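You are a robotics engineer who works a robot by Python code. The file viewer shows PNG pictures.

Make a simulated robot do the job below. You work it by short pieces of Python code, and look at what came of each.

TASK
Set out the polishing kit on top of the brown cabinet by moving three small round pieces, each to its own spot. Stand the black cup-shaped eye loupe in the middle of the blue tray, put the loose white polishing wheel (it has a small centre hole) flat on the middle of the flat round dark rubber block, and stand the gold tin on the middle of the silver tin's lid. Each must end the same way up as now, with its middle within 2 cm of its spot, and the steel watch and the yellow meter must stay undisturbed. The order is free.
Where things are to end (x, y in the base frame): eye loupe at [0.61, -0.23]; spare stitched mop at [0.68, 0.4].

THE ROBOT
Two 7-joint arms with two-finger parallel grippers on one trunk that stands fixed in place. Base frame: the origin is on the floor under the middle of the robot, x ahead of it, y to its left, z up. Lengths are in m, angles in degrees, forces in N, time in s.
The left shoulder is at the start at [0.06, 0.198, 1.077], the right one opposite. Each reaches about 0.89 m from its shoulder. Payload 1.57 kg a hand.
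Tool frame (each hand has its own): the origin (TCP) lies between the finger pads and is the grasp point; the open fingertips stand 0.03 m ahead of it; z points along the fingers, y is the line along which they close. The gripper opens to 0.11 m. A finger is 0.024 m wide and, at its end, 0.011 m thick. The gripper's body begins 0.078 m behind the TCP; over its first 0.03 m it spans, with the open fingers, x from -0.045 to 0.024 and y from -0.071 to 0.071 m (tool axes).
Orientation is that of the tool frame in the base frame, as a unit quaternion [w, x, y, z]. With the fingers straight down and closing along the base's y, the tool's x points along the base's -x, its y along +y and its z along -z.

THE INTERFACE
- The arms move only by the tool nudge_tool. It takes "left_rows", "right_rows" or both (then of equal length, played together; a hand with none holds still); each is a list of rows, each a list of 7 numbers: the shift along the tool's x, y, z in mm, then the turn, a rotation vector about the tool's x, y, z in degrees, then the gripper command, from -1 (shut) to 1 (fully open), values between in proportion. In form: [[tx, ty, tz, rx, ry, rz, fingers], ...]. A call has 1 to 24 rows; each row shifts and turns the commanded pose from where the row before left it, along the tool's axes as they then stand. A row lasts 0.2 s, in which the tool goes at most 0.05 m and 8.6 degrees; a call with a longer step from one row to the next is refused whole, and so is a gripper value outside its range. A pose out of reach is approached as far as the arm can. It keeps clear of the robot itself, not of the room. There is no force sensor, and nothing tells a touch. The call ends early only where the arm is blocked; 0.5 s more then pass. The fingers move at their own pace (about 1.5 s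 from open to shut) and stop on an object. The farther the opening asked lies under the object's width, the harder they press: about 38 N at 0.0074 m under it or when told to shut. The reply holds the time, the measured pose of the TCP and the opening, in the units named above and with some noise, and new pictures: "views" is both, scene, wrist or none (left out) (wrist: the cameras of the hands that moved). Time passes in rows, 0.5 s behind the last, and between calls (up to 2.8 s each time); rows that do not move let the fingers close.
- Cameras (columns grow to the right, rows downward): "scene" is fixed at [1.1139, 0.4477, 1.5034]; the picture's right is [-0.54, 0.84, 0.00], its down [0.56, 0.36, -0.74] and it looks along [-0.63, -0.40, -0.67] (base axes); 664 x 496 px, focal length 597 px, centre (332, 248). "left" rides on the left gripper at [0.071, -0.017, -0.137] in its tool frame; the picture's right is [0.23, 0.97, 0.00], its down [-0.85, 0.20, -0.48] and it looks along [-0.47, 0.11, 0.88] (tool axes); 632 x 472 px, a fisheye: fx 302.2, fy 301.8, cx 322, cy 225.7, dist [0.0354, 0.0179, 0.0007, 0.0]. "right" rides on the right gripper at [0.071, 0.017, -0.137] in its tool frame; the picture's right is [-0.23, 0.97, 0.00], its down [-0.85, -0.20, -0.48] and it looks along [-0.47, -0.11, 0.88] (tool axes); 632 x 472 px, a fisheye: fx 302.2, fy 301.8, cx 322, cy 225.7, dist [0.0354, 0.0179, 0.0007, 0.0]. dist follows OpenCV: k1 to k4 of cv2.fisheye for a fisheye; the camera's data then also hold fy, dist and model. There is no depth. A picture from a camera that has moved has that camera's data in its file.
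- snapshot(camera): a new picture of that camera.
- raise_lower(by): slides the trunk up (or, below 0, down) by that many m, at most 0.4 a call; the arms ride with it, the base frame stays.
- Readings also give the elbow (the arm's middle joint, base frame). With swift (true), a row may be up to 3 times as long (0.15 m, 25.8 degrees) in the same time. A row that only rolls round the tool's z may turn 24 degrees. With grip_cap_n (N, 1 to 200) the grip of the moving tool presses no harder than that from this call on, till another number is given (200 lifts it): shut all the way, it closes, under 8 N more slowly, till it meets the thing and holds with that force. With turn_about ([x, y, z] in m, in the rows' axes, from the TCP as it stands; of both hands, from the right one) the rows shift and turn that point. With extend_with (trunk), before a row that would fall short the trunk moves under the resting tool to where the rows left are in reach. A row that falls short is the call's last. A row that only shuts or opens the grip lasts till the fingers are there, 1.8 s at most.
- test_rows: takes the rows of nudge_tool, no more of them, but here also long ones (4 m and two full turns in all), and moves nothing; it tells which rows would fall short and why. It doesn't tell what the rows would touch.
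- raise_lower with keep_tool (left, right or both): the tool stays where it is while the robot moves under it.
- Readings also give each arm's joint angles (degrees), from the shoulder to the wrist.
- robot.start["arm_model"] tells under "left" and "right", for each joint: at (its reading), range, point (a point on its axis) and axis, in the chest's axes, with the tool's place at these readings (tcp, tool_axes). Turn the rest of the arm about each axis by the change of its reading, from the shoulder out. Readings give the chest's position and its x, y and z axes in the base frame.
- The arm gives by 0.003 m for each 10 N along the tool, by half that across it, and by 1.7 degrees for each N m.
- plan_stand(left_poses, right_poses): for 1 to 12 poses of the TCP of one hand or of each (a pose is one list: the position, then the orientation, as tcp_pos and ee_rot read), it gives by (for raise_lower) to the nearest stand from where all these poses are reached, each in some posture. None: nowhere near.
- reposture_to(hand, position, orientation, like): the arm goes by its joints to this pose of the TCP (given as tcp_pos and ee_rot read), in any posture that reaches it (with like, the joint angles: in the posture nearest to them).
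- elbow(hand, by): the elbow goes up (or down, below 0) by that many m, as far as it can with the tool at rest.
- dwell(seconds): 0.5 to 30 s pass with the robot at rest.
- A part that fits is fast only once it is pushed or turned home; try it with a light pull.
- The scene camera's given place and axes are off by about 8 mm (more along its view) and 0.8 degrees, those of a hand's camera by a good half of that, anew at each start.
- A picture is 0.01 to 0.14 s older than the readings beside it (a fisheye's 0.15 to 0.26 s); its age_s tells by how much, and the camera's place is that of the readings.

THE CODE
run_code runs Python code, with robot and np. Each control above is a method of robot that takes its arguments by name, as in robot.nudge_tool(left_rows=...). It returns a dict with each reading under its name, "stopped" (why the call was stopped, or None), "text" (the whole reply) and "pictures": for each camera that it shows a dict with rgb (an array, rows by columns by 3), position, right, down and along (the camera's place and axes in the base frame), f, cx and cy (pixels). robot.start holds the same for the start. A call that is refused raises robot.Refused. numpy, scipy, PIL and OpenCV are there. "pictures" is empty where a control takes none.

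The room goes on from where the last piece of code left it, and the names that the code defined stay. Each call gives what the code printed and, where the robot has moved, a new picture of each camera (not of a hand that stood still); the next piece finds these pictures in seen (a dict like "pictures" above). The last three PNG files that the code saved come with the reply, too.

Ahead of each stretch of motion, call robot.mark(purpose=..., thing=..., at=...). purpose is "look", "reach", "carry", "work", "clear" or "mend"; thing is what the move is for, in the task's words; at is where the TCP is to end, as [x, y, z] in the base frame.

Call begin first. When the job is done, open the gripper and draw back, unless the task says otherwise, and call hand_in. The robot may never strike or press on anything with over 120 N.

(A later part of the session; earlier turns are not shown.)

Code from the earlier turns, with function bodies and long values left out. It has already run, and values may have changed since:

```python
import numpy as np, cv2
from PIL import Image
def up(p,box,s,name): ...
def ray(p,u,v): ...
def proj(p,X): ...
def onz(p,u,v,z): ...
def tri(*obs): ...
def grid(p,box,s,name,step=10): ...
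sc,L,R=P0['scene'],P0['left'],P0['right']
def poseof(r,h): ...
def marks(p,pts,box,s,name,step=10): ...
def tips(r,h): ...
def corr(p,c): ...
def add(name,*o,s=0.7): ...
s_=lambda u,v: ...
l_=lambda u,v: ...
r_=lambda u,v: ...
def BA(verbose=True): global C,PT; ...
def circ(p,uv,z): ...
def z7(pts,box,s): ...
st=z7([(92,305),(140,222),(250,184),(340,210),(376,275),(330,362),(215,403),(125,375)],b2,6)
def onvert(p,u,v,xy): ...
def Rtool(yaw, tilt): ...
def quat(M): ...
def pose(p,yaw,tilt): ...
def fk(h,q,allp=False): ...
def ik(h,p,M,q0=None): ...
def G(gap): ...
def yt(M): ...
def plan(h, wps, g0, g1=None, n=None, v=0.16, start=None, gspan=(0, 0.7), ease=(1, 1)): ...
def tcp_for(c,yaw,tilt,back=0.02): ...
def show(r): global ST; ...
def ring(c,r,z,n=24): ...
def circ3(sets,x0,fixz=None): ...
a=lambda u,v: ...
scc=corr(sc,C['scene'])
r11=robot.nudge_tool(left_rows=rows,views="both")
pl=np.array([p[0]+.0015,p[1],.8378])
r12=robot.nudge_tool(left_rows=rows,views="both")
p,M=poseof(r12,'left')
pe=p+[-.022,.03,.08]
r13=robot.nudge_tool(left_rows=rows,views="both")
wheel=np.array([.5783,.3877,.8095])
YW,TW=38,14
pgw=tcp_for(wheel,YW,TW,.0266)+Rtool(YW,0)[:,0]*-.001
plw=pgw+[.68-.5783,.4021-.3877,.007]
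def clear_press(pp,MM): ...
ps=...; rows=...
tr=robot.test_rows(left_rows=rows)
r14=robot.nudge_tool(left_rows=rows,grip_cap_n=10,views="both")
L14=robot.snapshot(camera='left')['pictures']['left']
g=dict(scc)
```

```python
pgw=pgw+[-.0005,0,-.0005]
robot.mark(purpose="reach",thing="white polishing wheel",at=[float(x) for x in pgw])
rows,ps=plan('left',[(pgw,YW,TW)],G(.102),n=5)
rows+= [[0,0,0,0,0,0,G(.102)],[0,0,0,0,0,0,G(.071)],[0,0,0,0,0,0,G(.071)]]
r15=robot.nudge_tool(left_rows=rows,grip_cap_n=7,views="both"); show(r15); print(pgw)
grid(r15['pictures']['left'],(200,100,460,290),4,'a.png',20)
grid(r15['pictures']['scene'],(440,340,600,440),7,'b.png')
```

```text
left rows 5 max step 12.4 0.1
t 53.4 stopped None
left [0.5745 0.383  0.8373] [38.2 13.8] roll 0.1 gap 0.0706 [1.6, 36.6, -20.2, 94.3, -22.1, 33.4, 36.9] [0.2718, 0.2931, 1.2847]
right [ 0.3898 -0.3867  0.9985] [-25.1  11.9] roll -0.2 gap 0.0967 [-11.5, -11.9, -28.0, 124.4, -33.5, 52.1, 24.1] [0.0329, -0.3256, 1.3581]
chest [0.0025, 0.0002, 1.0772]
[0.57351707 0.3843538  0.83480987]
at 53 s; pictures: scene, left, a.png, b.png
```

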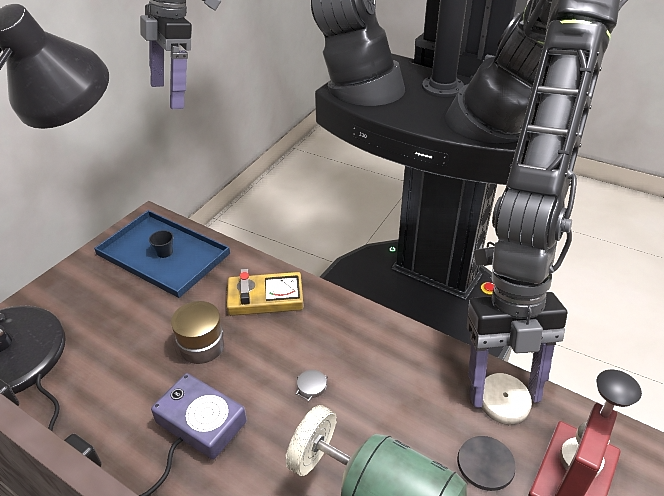

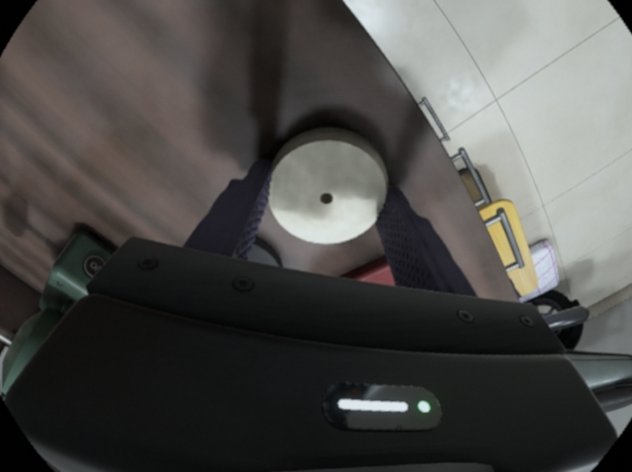

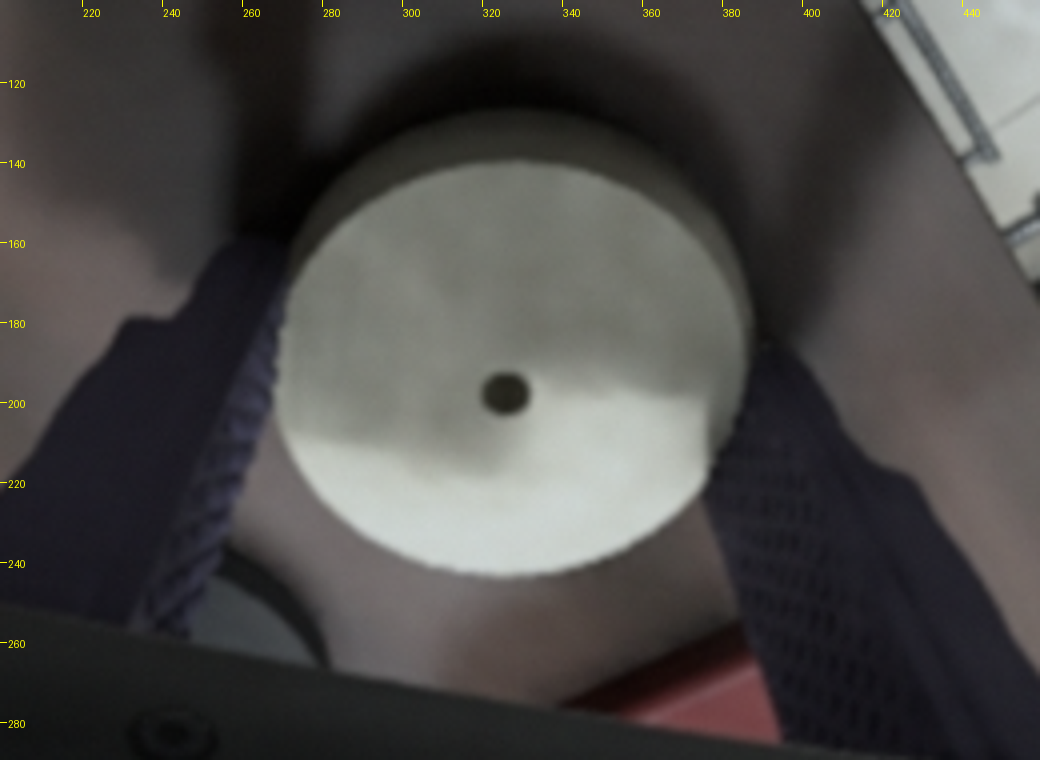

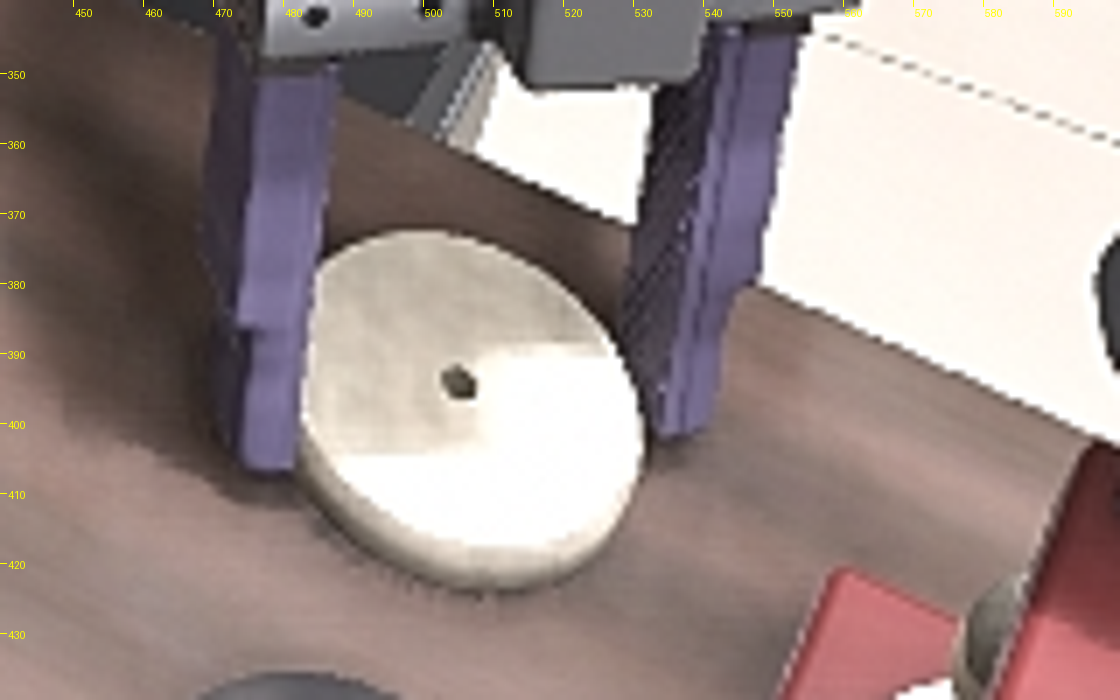

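```python
pgr,Mg=poseof(r15,'left')
wc=onz(scc,505.2,394.2,.816); print(wc)
offW=Mg.T@(wc-pgr)
pl=np.array([.68,.4018,.816+.0065])-Rtool(YW,TW)@offW
robot.mark(purpose="carry",thing="white polishing wheel",at=[float(x) for x in pl])
rows,ps=plan('left',[(pgr+[.004,0,.022],YW,TW)],G(.071),n=4)
r16=robot.nudge_tool(left_rows=rows,views="both"); show(r16)
grid(r16['pictures']['left'],(200,100,460,290),4,'a.png',20)
grid(r16['pictures']['scene'],(440,340,600,440),7,'b.png')
```

```text
[0.57901665 0.3872137  0.816     ]
left rows 4 max step 7.1 0.1
t 54.7 stopped None
left [0.5787 0.3831 0.8597] [37.7 14.5] roll 0.2 gap 0.071 [0.5, 34.4, -20.2, 93.9, -22.3, 35.8, 36.4] [0.2633, 0.2915, 1.2957]
right [ 0.3898 -0.3867  0.9986] [-25.1  11.9] roll -0.2 gap 0.0967 [-11.5, -11.9, -27.9, 124.4, -33.5, 52.1, 24.1] [0.0329, -0.3256, 1.3581]
chest [0.0025, 0.0002, 1.0772]
at 55 s; pictures: scene, left, a.png, b.png
```

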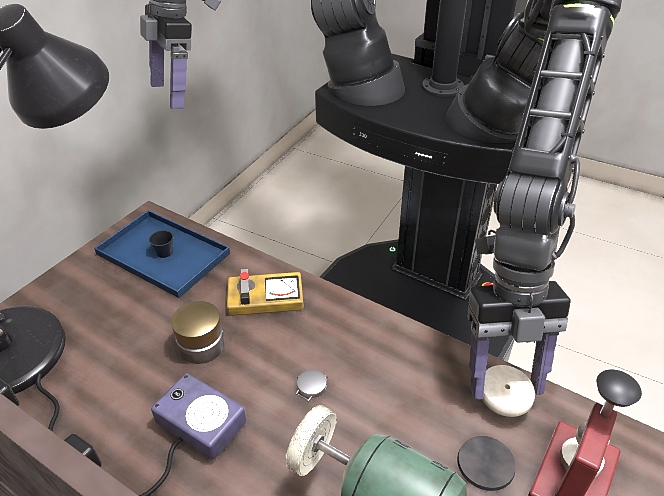

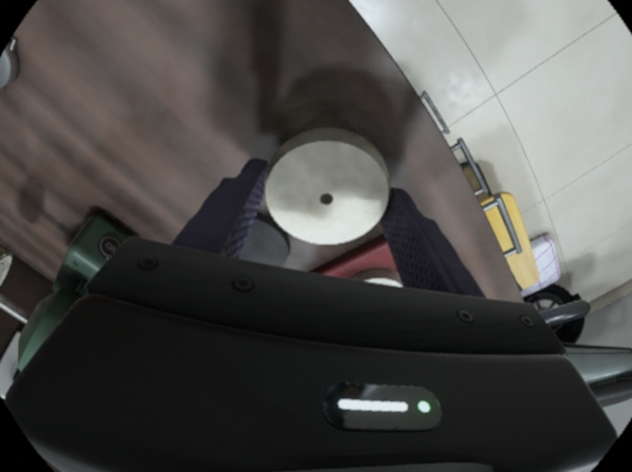

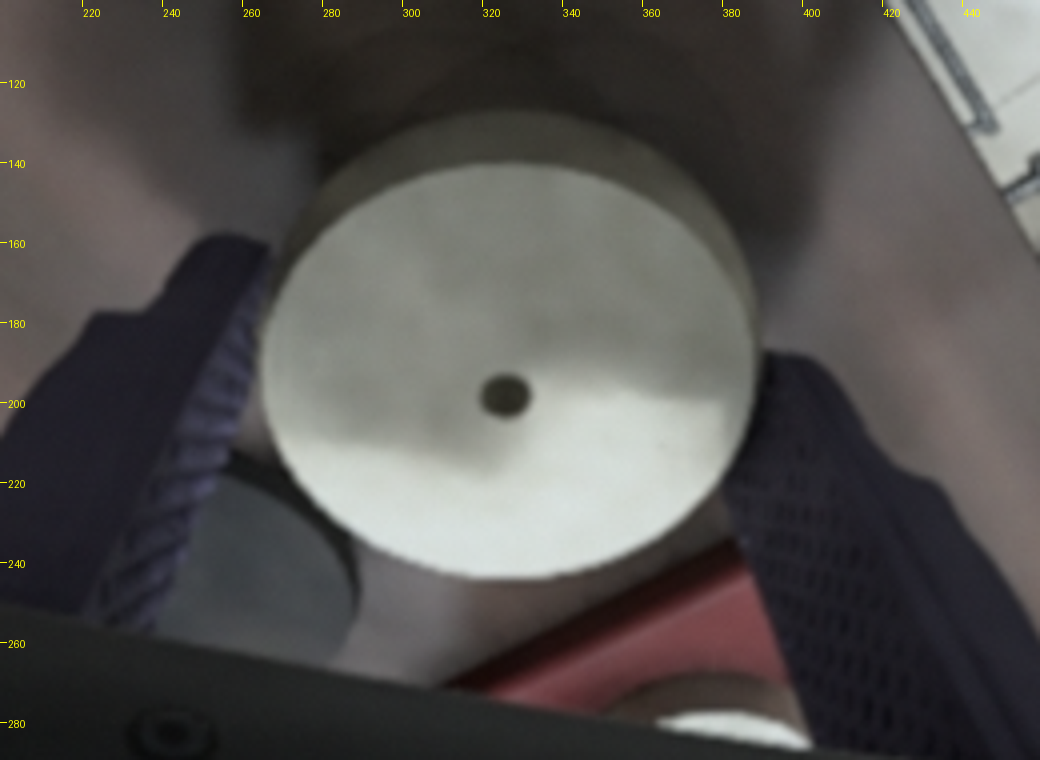

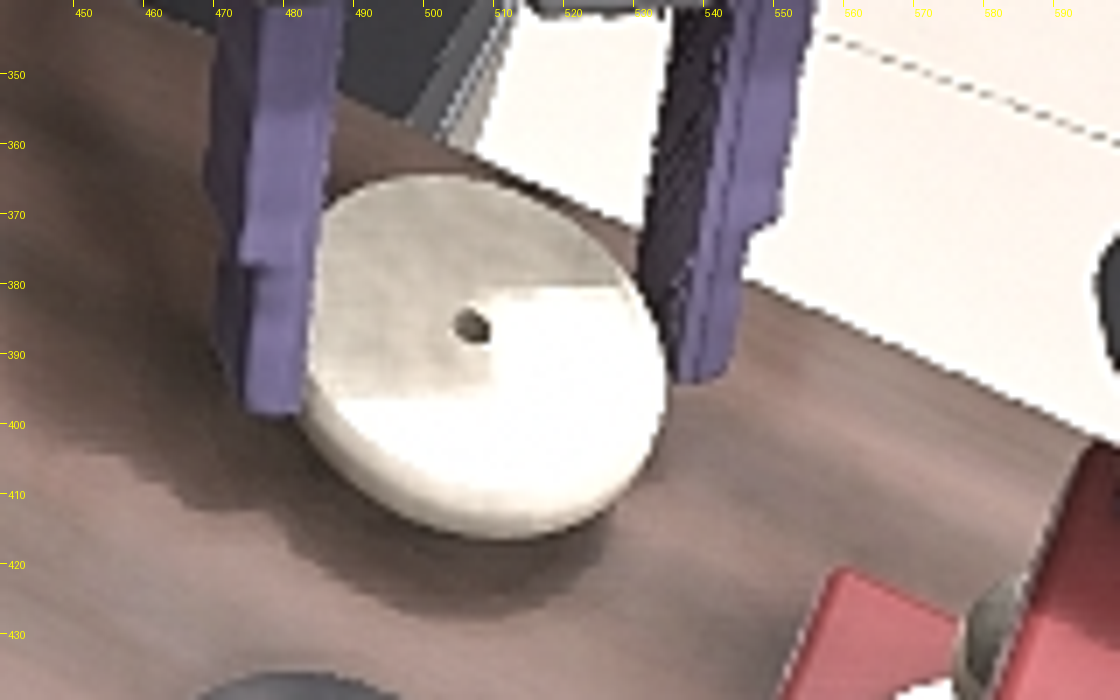

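```python
p,M=poseof(r16,'left'); pl=pl.copy(); pl[2]-=.0007
rows,ps=plan('left',[((p+pl)/2+[0,-.003,.012],YW,TW),(pl+[-.003,-.001,.016],YW,TW),(pl,YW,TW)],G(.071),n=10)
print([float(clear_press(*x)) for x in ps])
tr=robot.test_rows(left_rows=rows);print(tr['text'])
assert 'every row' in tr['text'] and min(clear_press(*x) for x in ps)>.018
r17=robot.nudge_tool(left_rows=rows,views="both"); show(r17); print(pl)
grid(r17['pictures']['left'],(200,100,460,290),4,'a.png',20)
g=dict(scc); g['rgb']=r17['pictures']['scene']['rgb']
marks(g,[[.68,.4021,.8225]]+ring([.68,.4021],.0352,.807),(430,390,570,496),7,'b.png')
```

```text
left rows 10 max step 17.2 0.2
[0.069, 0.061, 0.05, 0.04, 0.031, 0.024, 0.022, 0.022, 0.023, 0.023]
every row is in reach
t 56.9 stopped None
left [0.6742 0.3967 0.8436] [38.3 13.7] roll -0.1 gap 0.0711 [7.2, 53.0, -15.0, 61.4, -16.0, 49.0, 30.6] [0.3256, 0.2924, 1.2099]
right [ 0.3894 -0.3868  0.9987] [-25.1  11.9] roll -0.2 gap 0.0967 [-11.5, -12.0, -27.9, 124.5, -33.6, 52.1, 24.1] [0.033, -0.3246, 1.3606]
chest [0.0025, 0.0001, 1.0773]
[0.6753782  0.39757869 0.84307592]
at 57 s; pictures: scene, left, a.png, b.png
```

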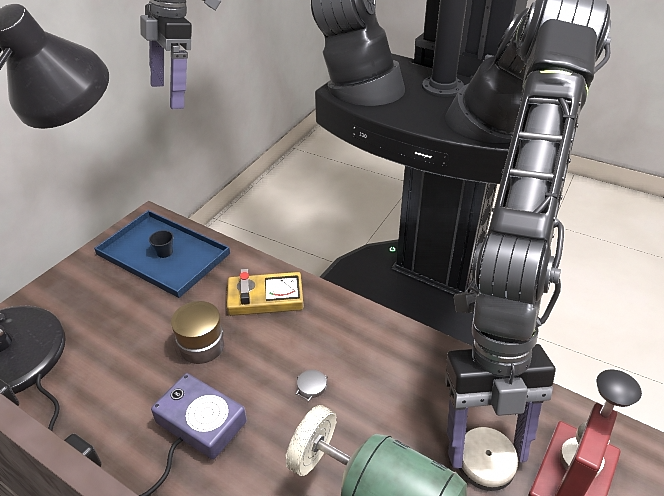

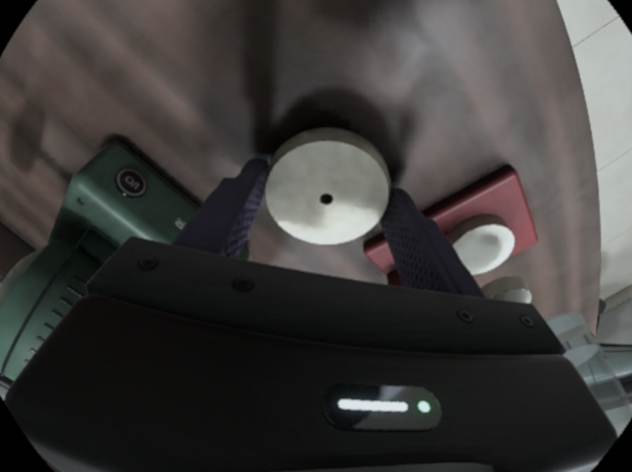

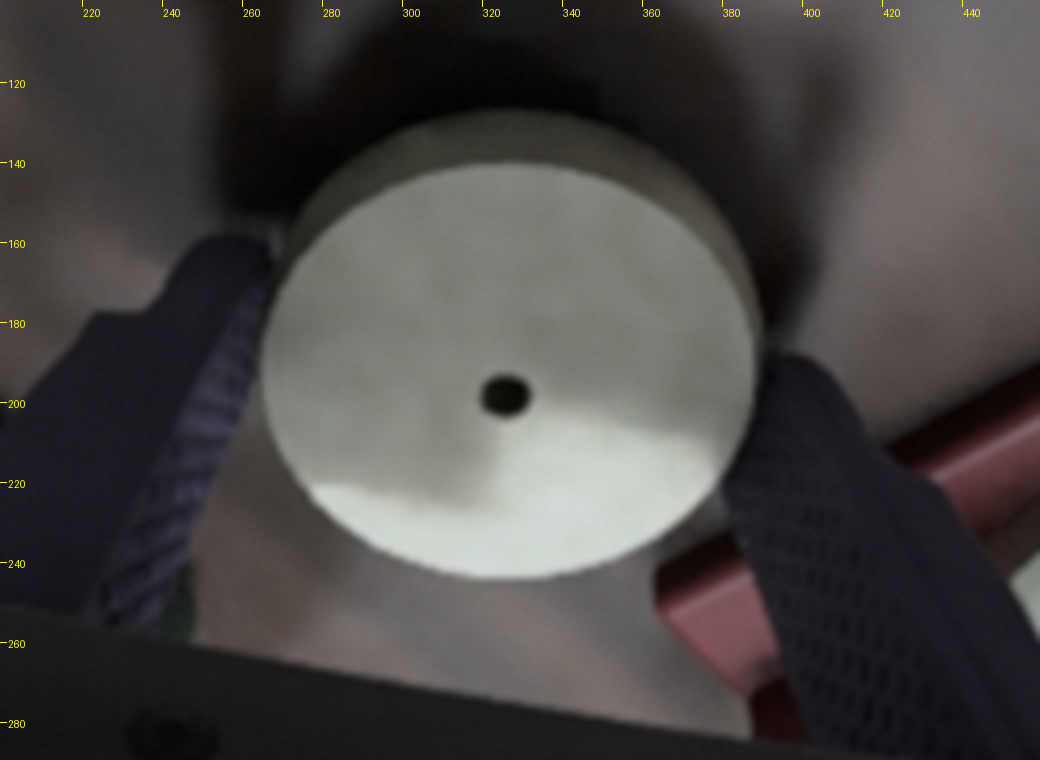

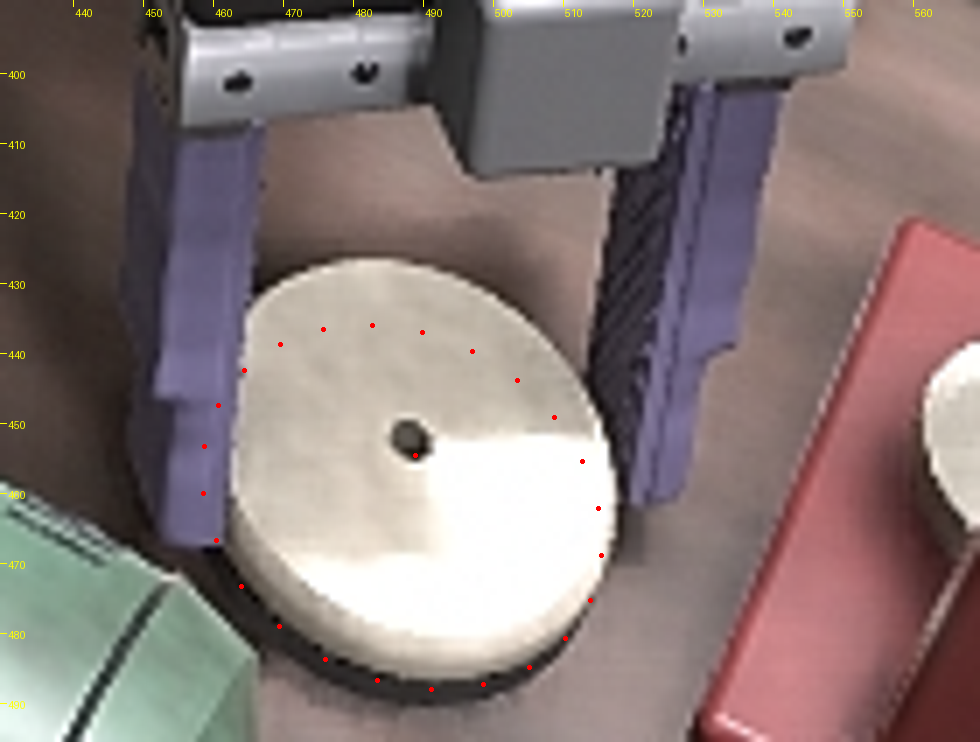

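```python
p,M=poseof(r17,'left'); pe=np.array([.50,.31,1.0])
rows,ps=plan('left',[(p+[-.008,-.009,.045],YW,TW),(np.array([.61,.345,.945]),33,TW),(pe,20,TW)],G(.09),v=.2)
rows=[[0,0,0,0,0,0,G(.09)]]*2+rows
print([float(clear_press(*x)) for x in ps])
tr=robot.test_rows(left_rows=rows);print(tr['text'])
assert 'every row' in tr['text'] and min(clear_press(*x) for x in ps)>.018
robot.mark(purpose="clear",thing="white polishing wheel",at=[float(x) for x in pe])
r18=robot.nudge_tool(left_rows=rows,views="both"); show(r18)
s18=r18['pictures']['scene']
g=dict(scc); g['rgb']=s18['rgb']
marks(g,[[.68,.4021,.8225]],(430,390,570,496),7,'a.png')
A=np.vstack([sc['rgb'][190:420,80:380],s18['rgb'][190:420,80:380]])
Image.fromarray(A).resize((900,1380),Image.LANCZOS).save('b.png')
```

```text
left rows 9 max step 39.9 3.9
[0.023, 0.026, 0.041, 0.065, 0.085, 0.107, 0.131, 0.152, 0.16]
every row is in reach
t 60.1 stopped None
left [0.4997 0.3112 0.9966] [19.9 14.1] roll 0.2 gap 0.0901 [-7.2, 6.7, -13.1, 111.3, -28.7, 49.1, 28.4] [0.1309, 0.2987, 1.3609]
right [ 0.3898 -0.3868  0.9986] [-25.1  11.9] roll -0.2 gap 0.0967 [-11.5, -11.7, -28.0, 124.4, -33.5, 52.0, 24.1] [0.0325, -0.3274, 1.3582]
chest [0.0011, -0.0002, 1.0766]
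at 60 s; pictures: scene, left, a.png, b.png
```

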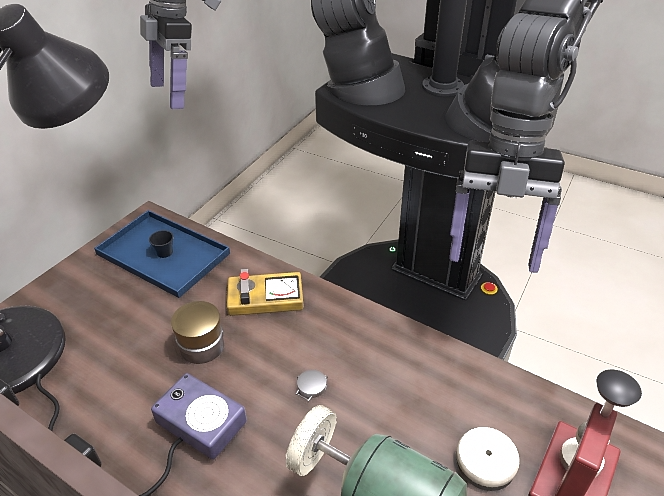

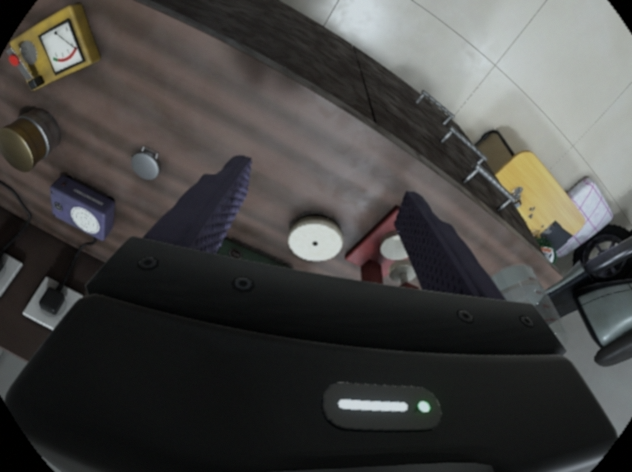

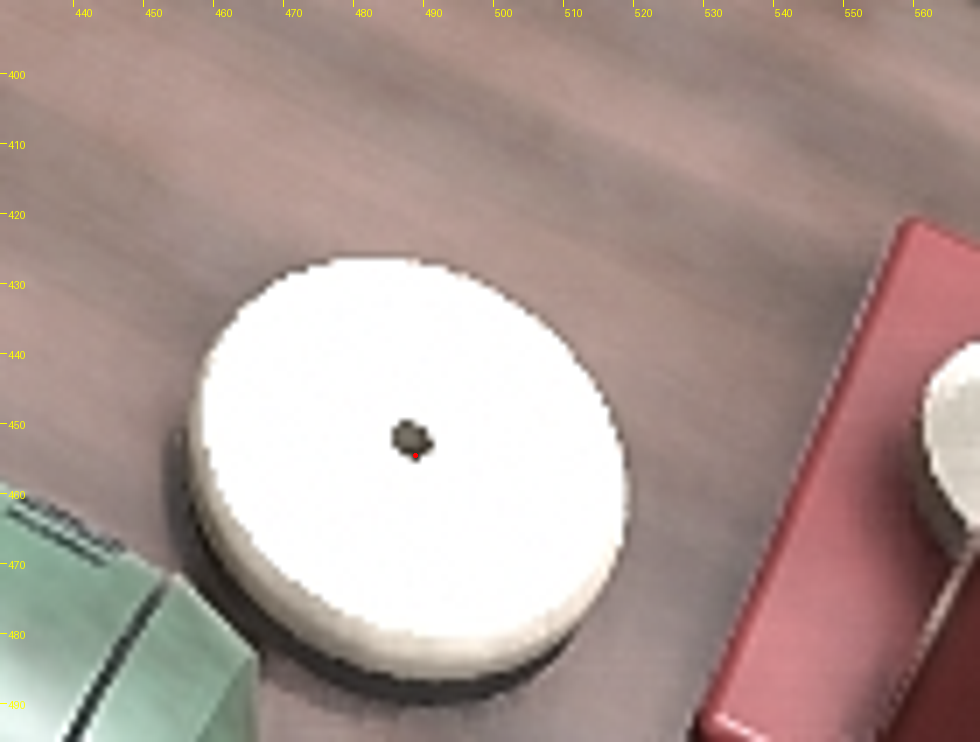

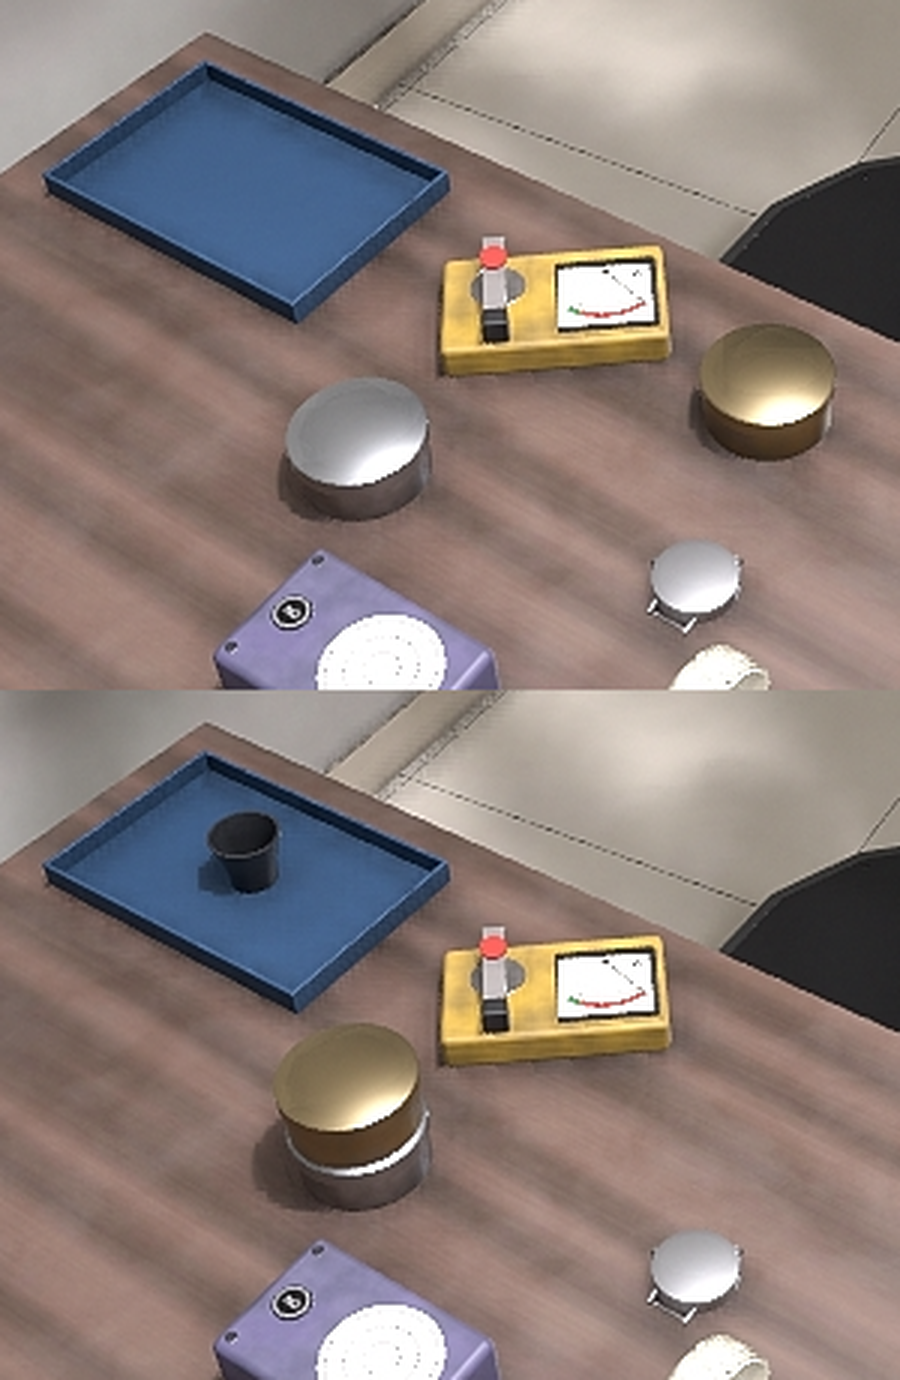

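```python
print('wheel',onz(scc,487.9,452,.8225).round(4),'block (0.680,0.402)')
print('loupe',onz(scc,160.3,237.7,.836).round(4),'tray (0.609,-0.229)')
gt4=z7([(208,455),(240,380),(320,315),(440,287),(540,315),(595,400),(560,495),(470,555),(370,577),(260,545)],(145,265),8)
print('gold',circ(scc,gt4,.8637),'silver',circ(scc,st,.8318))
for n,(u0,v0,u1,v1) in dict(meter=(224,266,304,316),watch=(294,367,329,402),press=(530,368,642,495)).items():
    a_=cv2.cvtColor(sc['rgb'],cv2.COLOR_RGB2GRAY)[v0:v1,u0:u1].astype(np.float32); b_=cv2.cvtColor(s18['rgb'],cv2.COLOR_RGB2GRAY)[v0:v1,u0:u1].astype(np.float32)
    print(n,np.round(cv2.phaseCorrelate(a_,b_)[0],2))
```

```text
wheel [0.6773 0.3998 0.8225] block (0.680,0.402)
loupe [ 0.606  -0.2284  0.836 ] tray (0.609,-0.229)
gold (array([ 0.7297, -0.0299,  0.0343]), np.float64(0.0003)) silver (array([ 0.7299, -0.0293,  0.0347]), np.float64(0.0004))
meter [-0.01  0.04]
watch [0.05 0.02]
press [0.06 0.  ]
at 60 s; pictures: none, as the robot has not moved
```

Request:
hand_in()

```text
Handed in.
```

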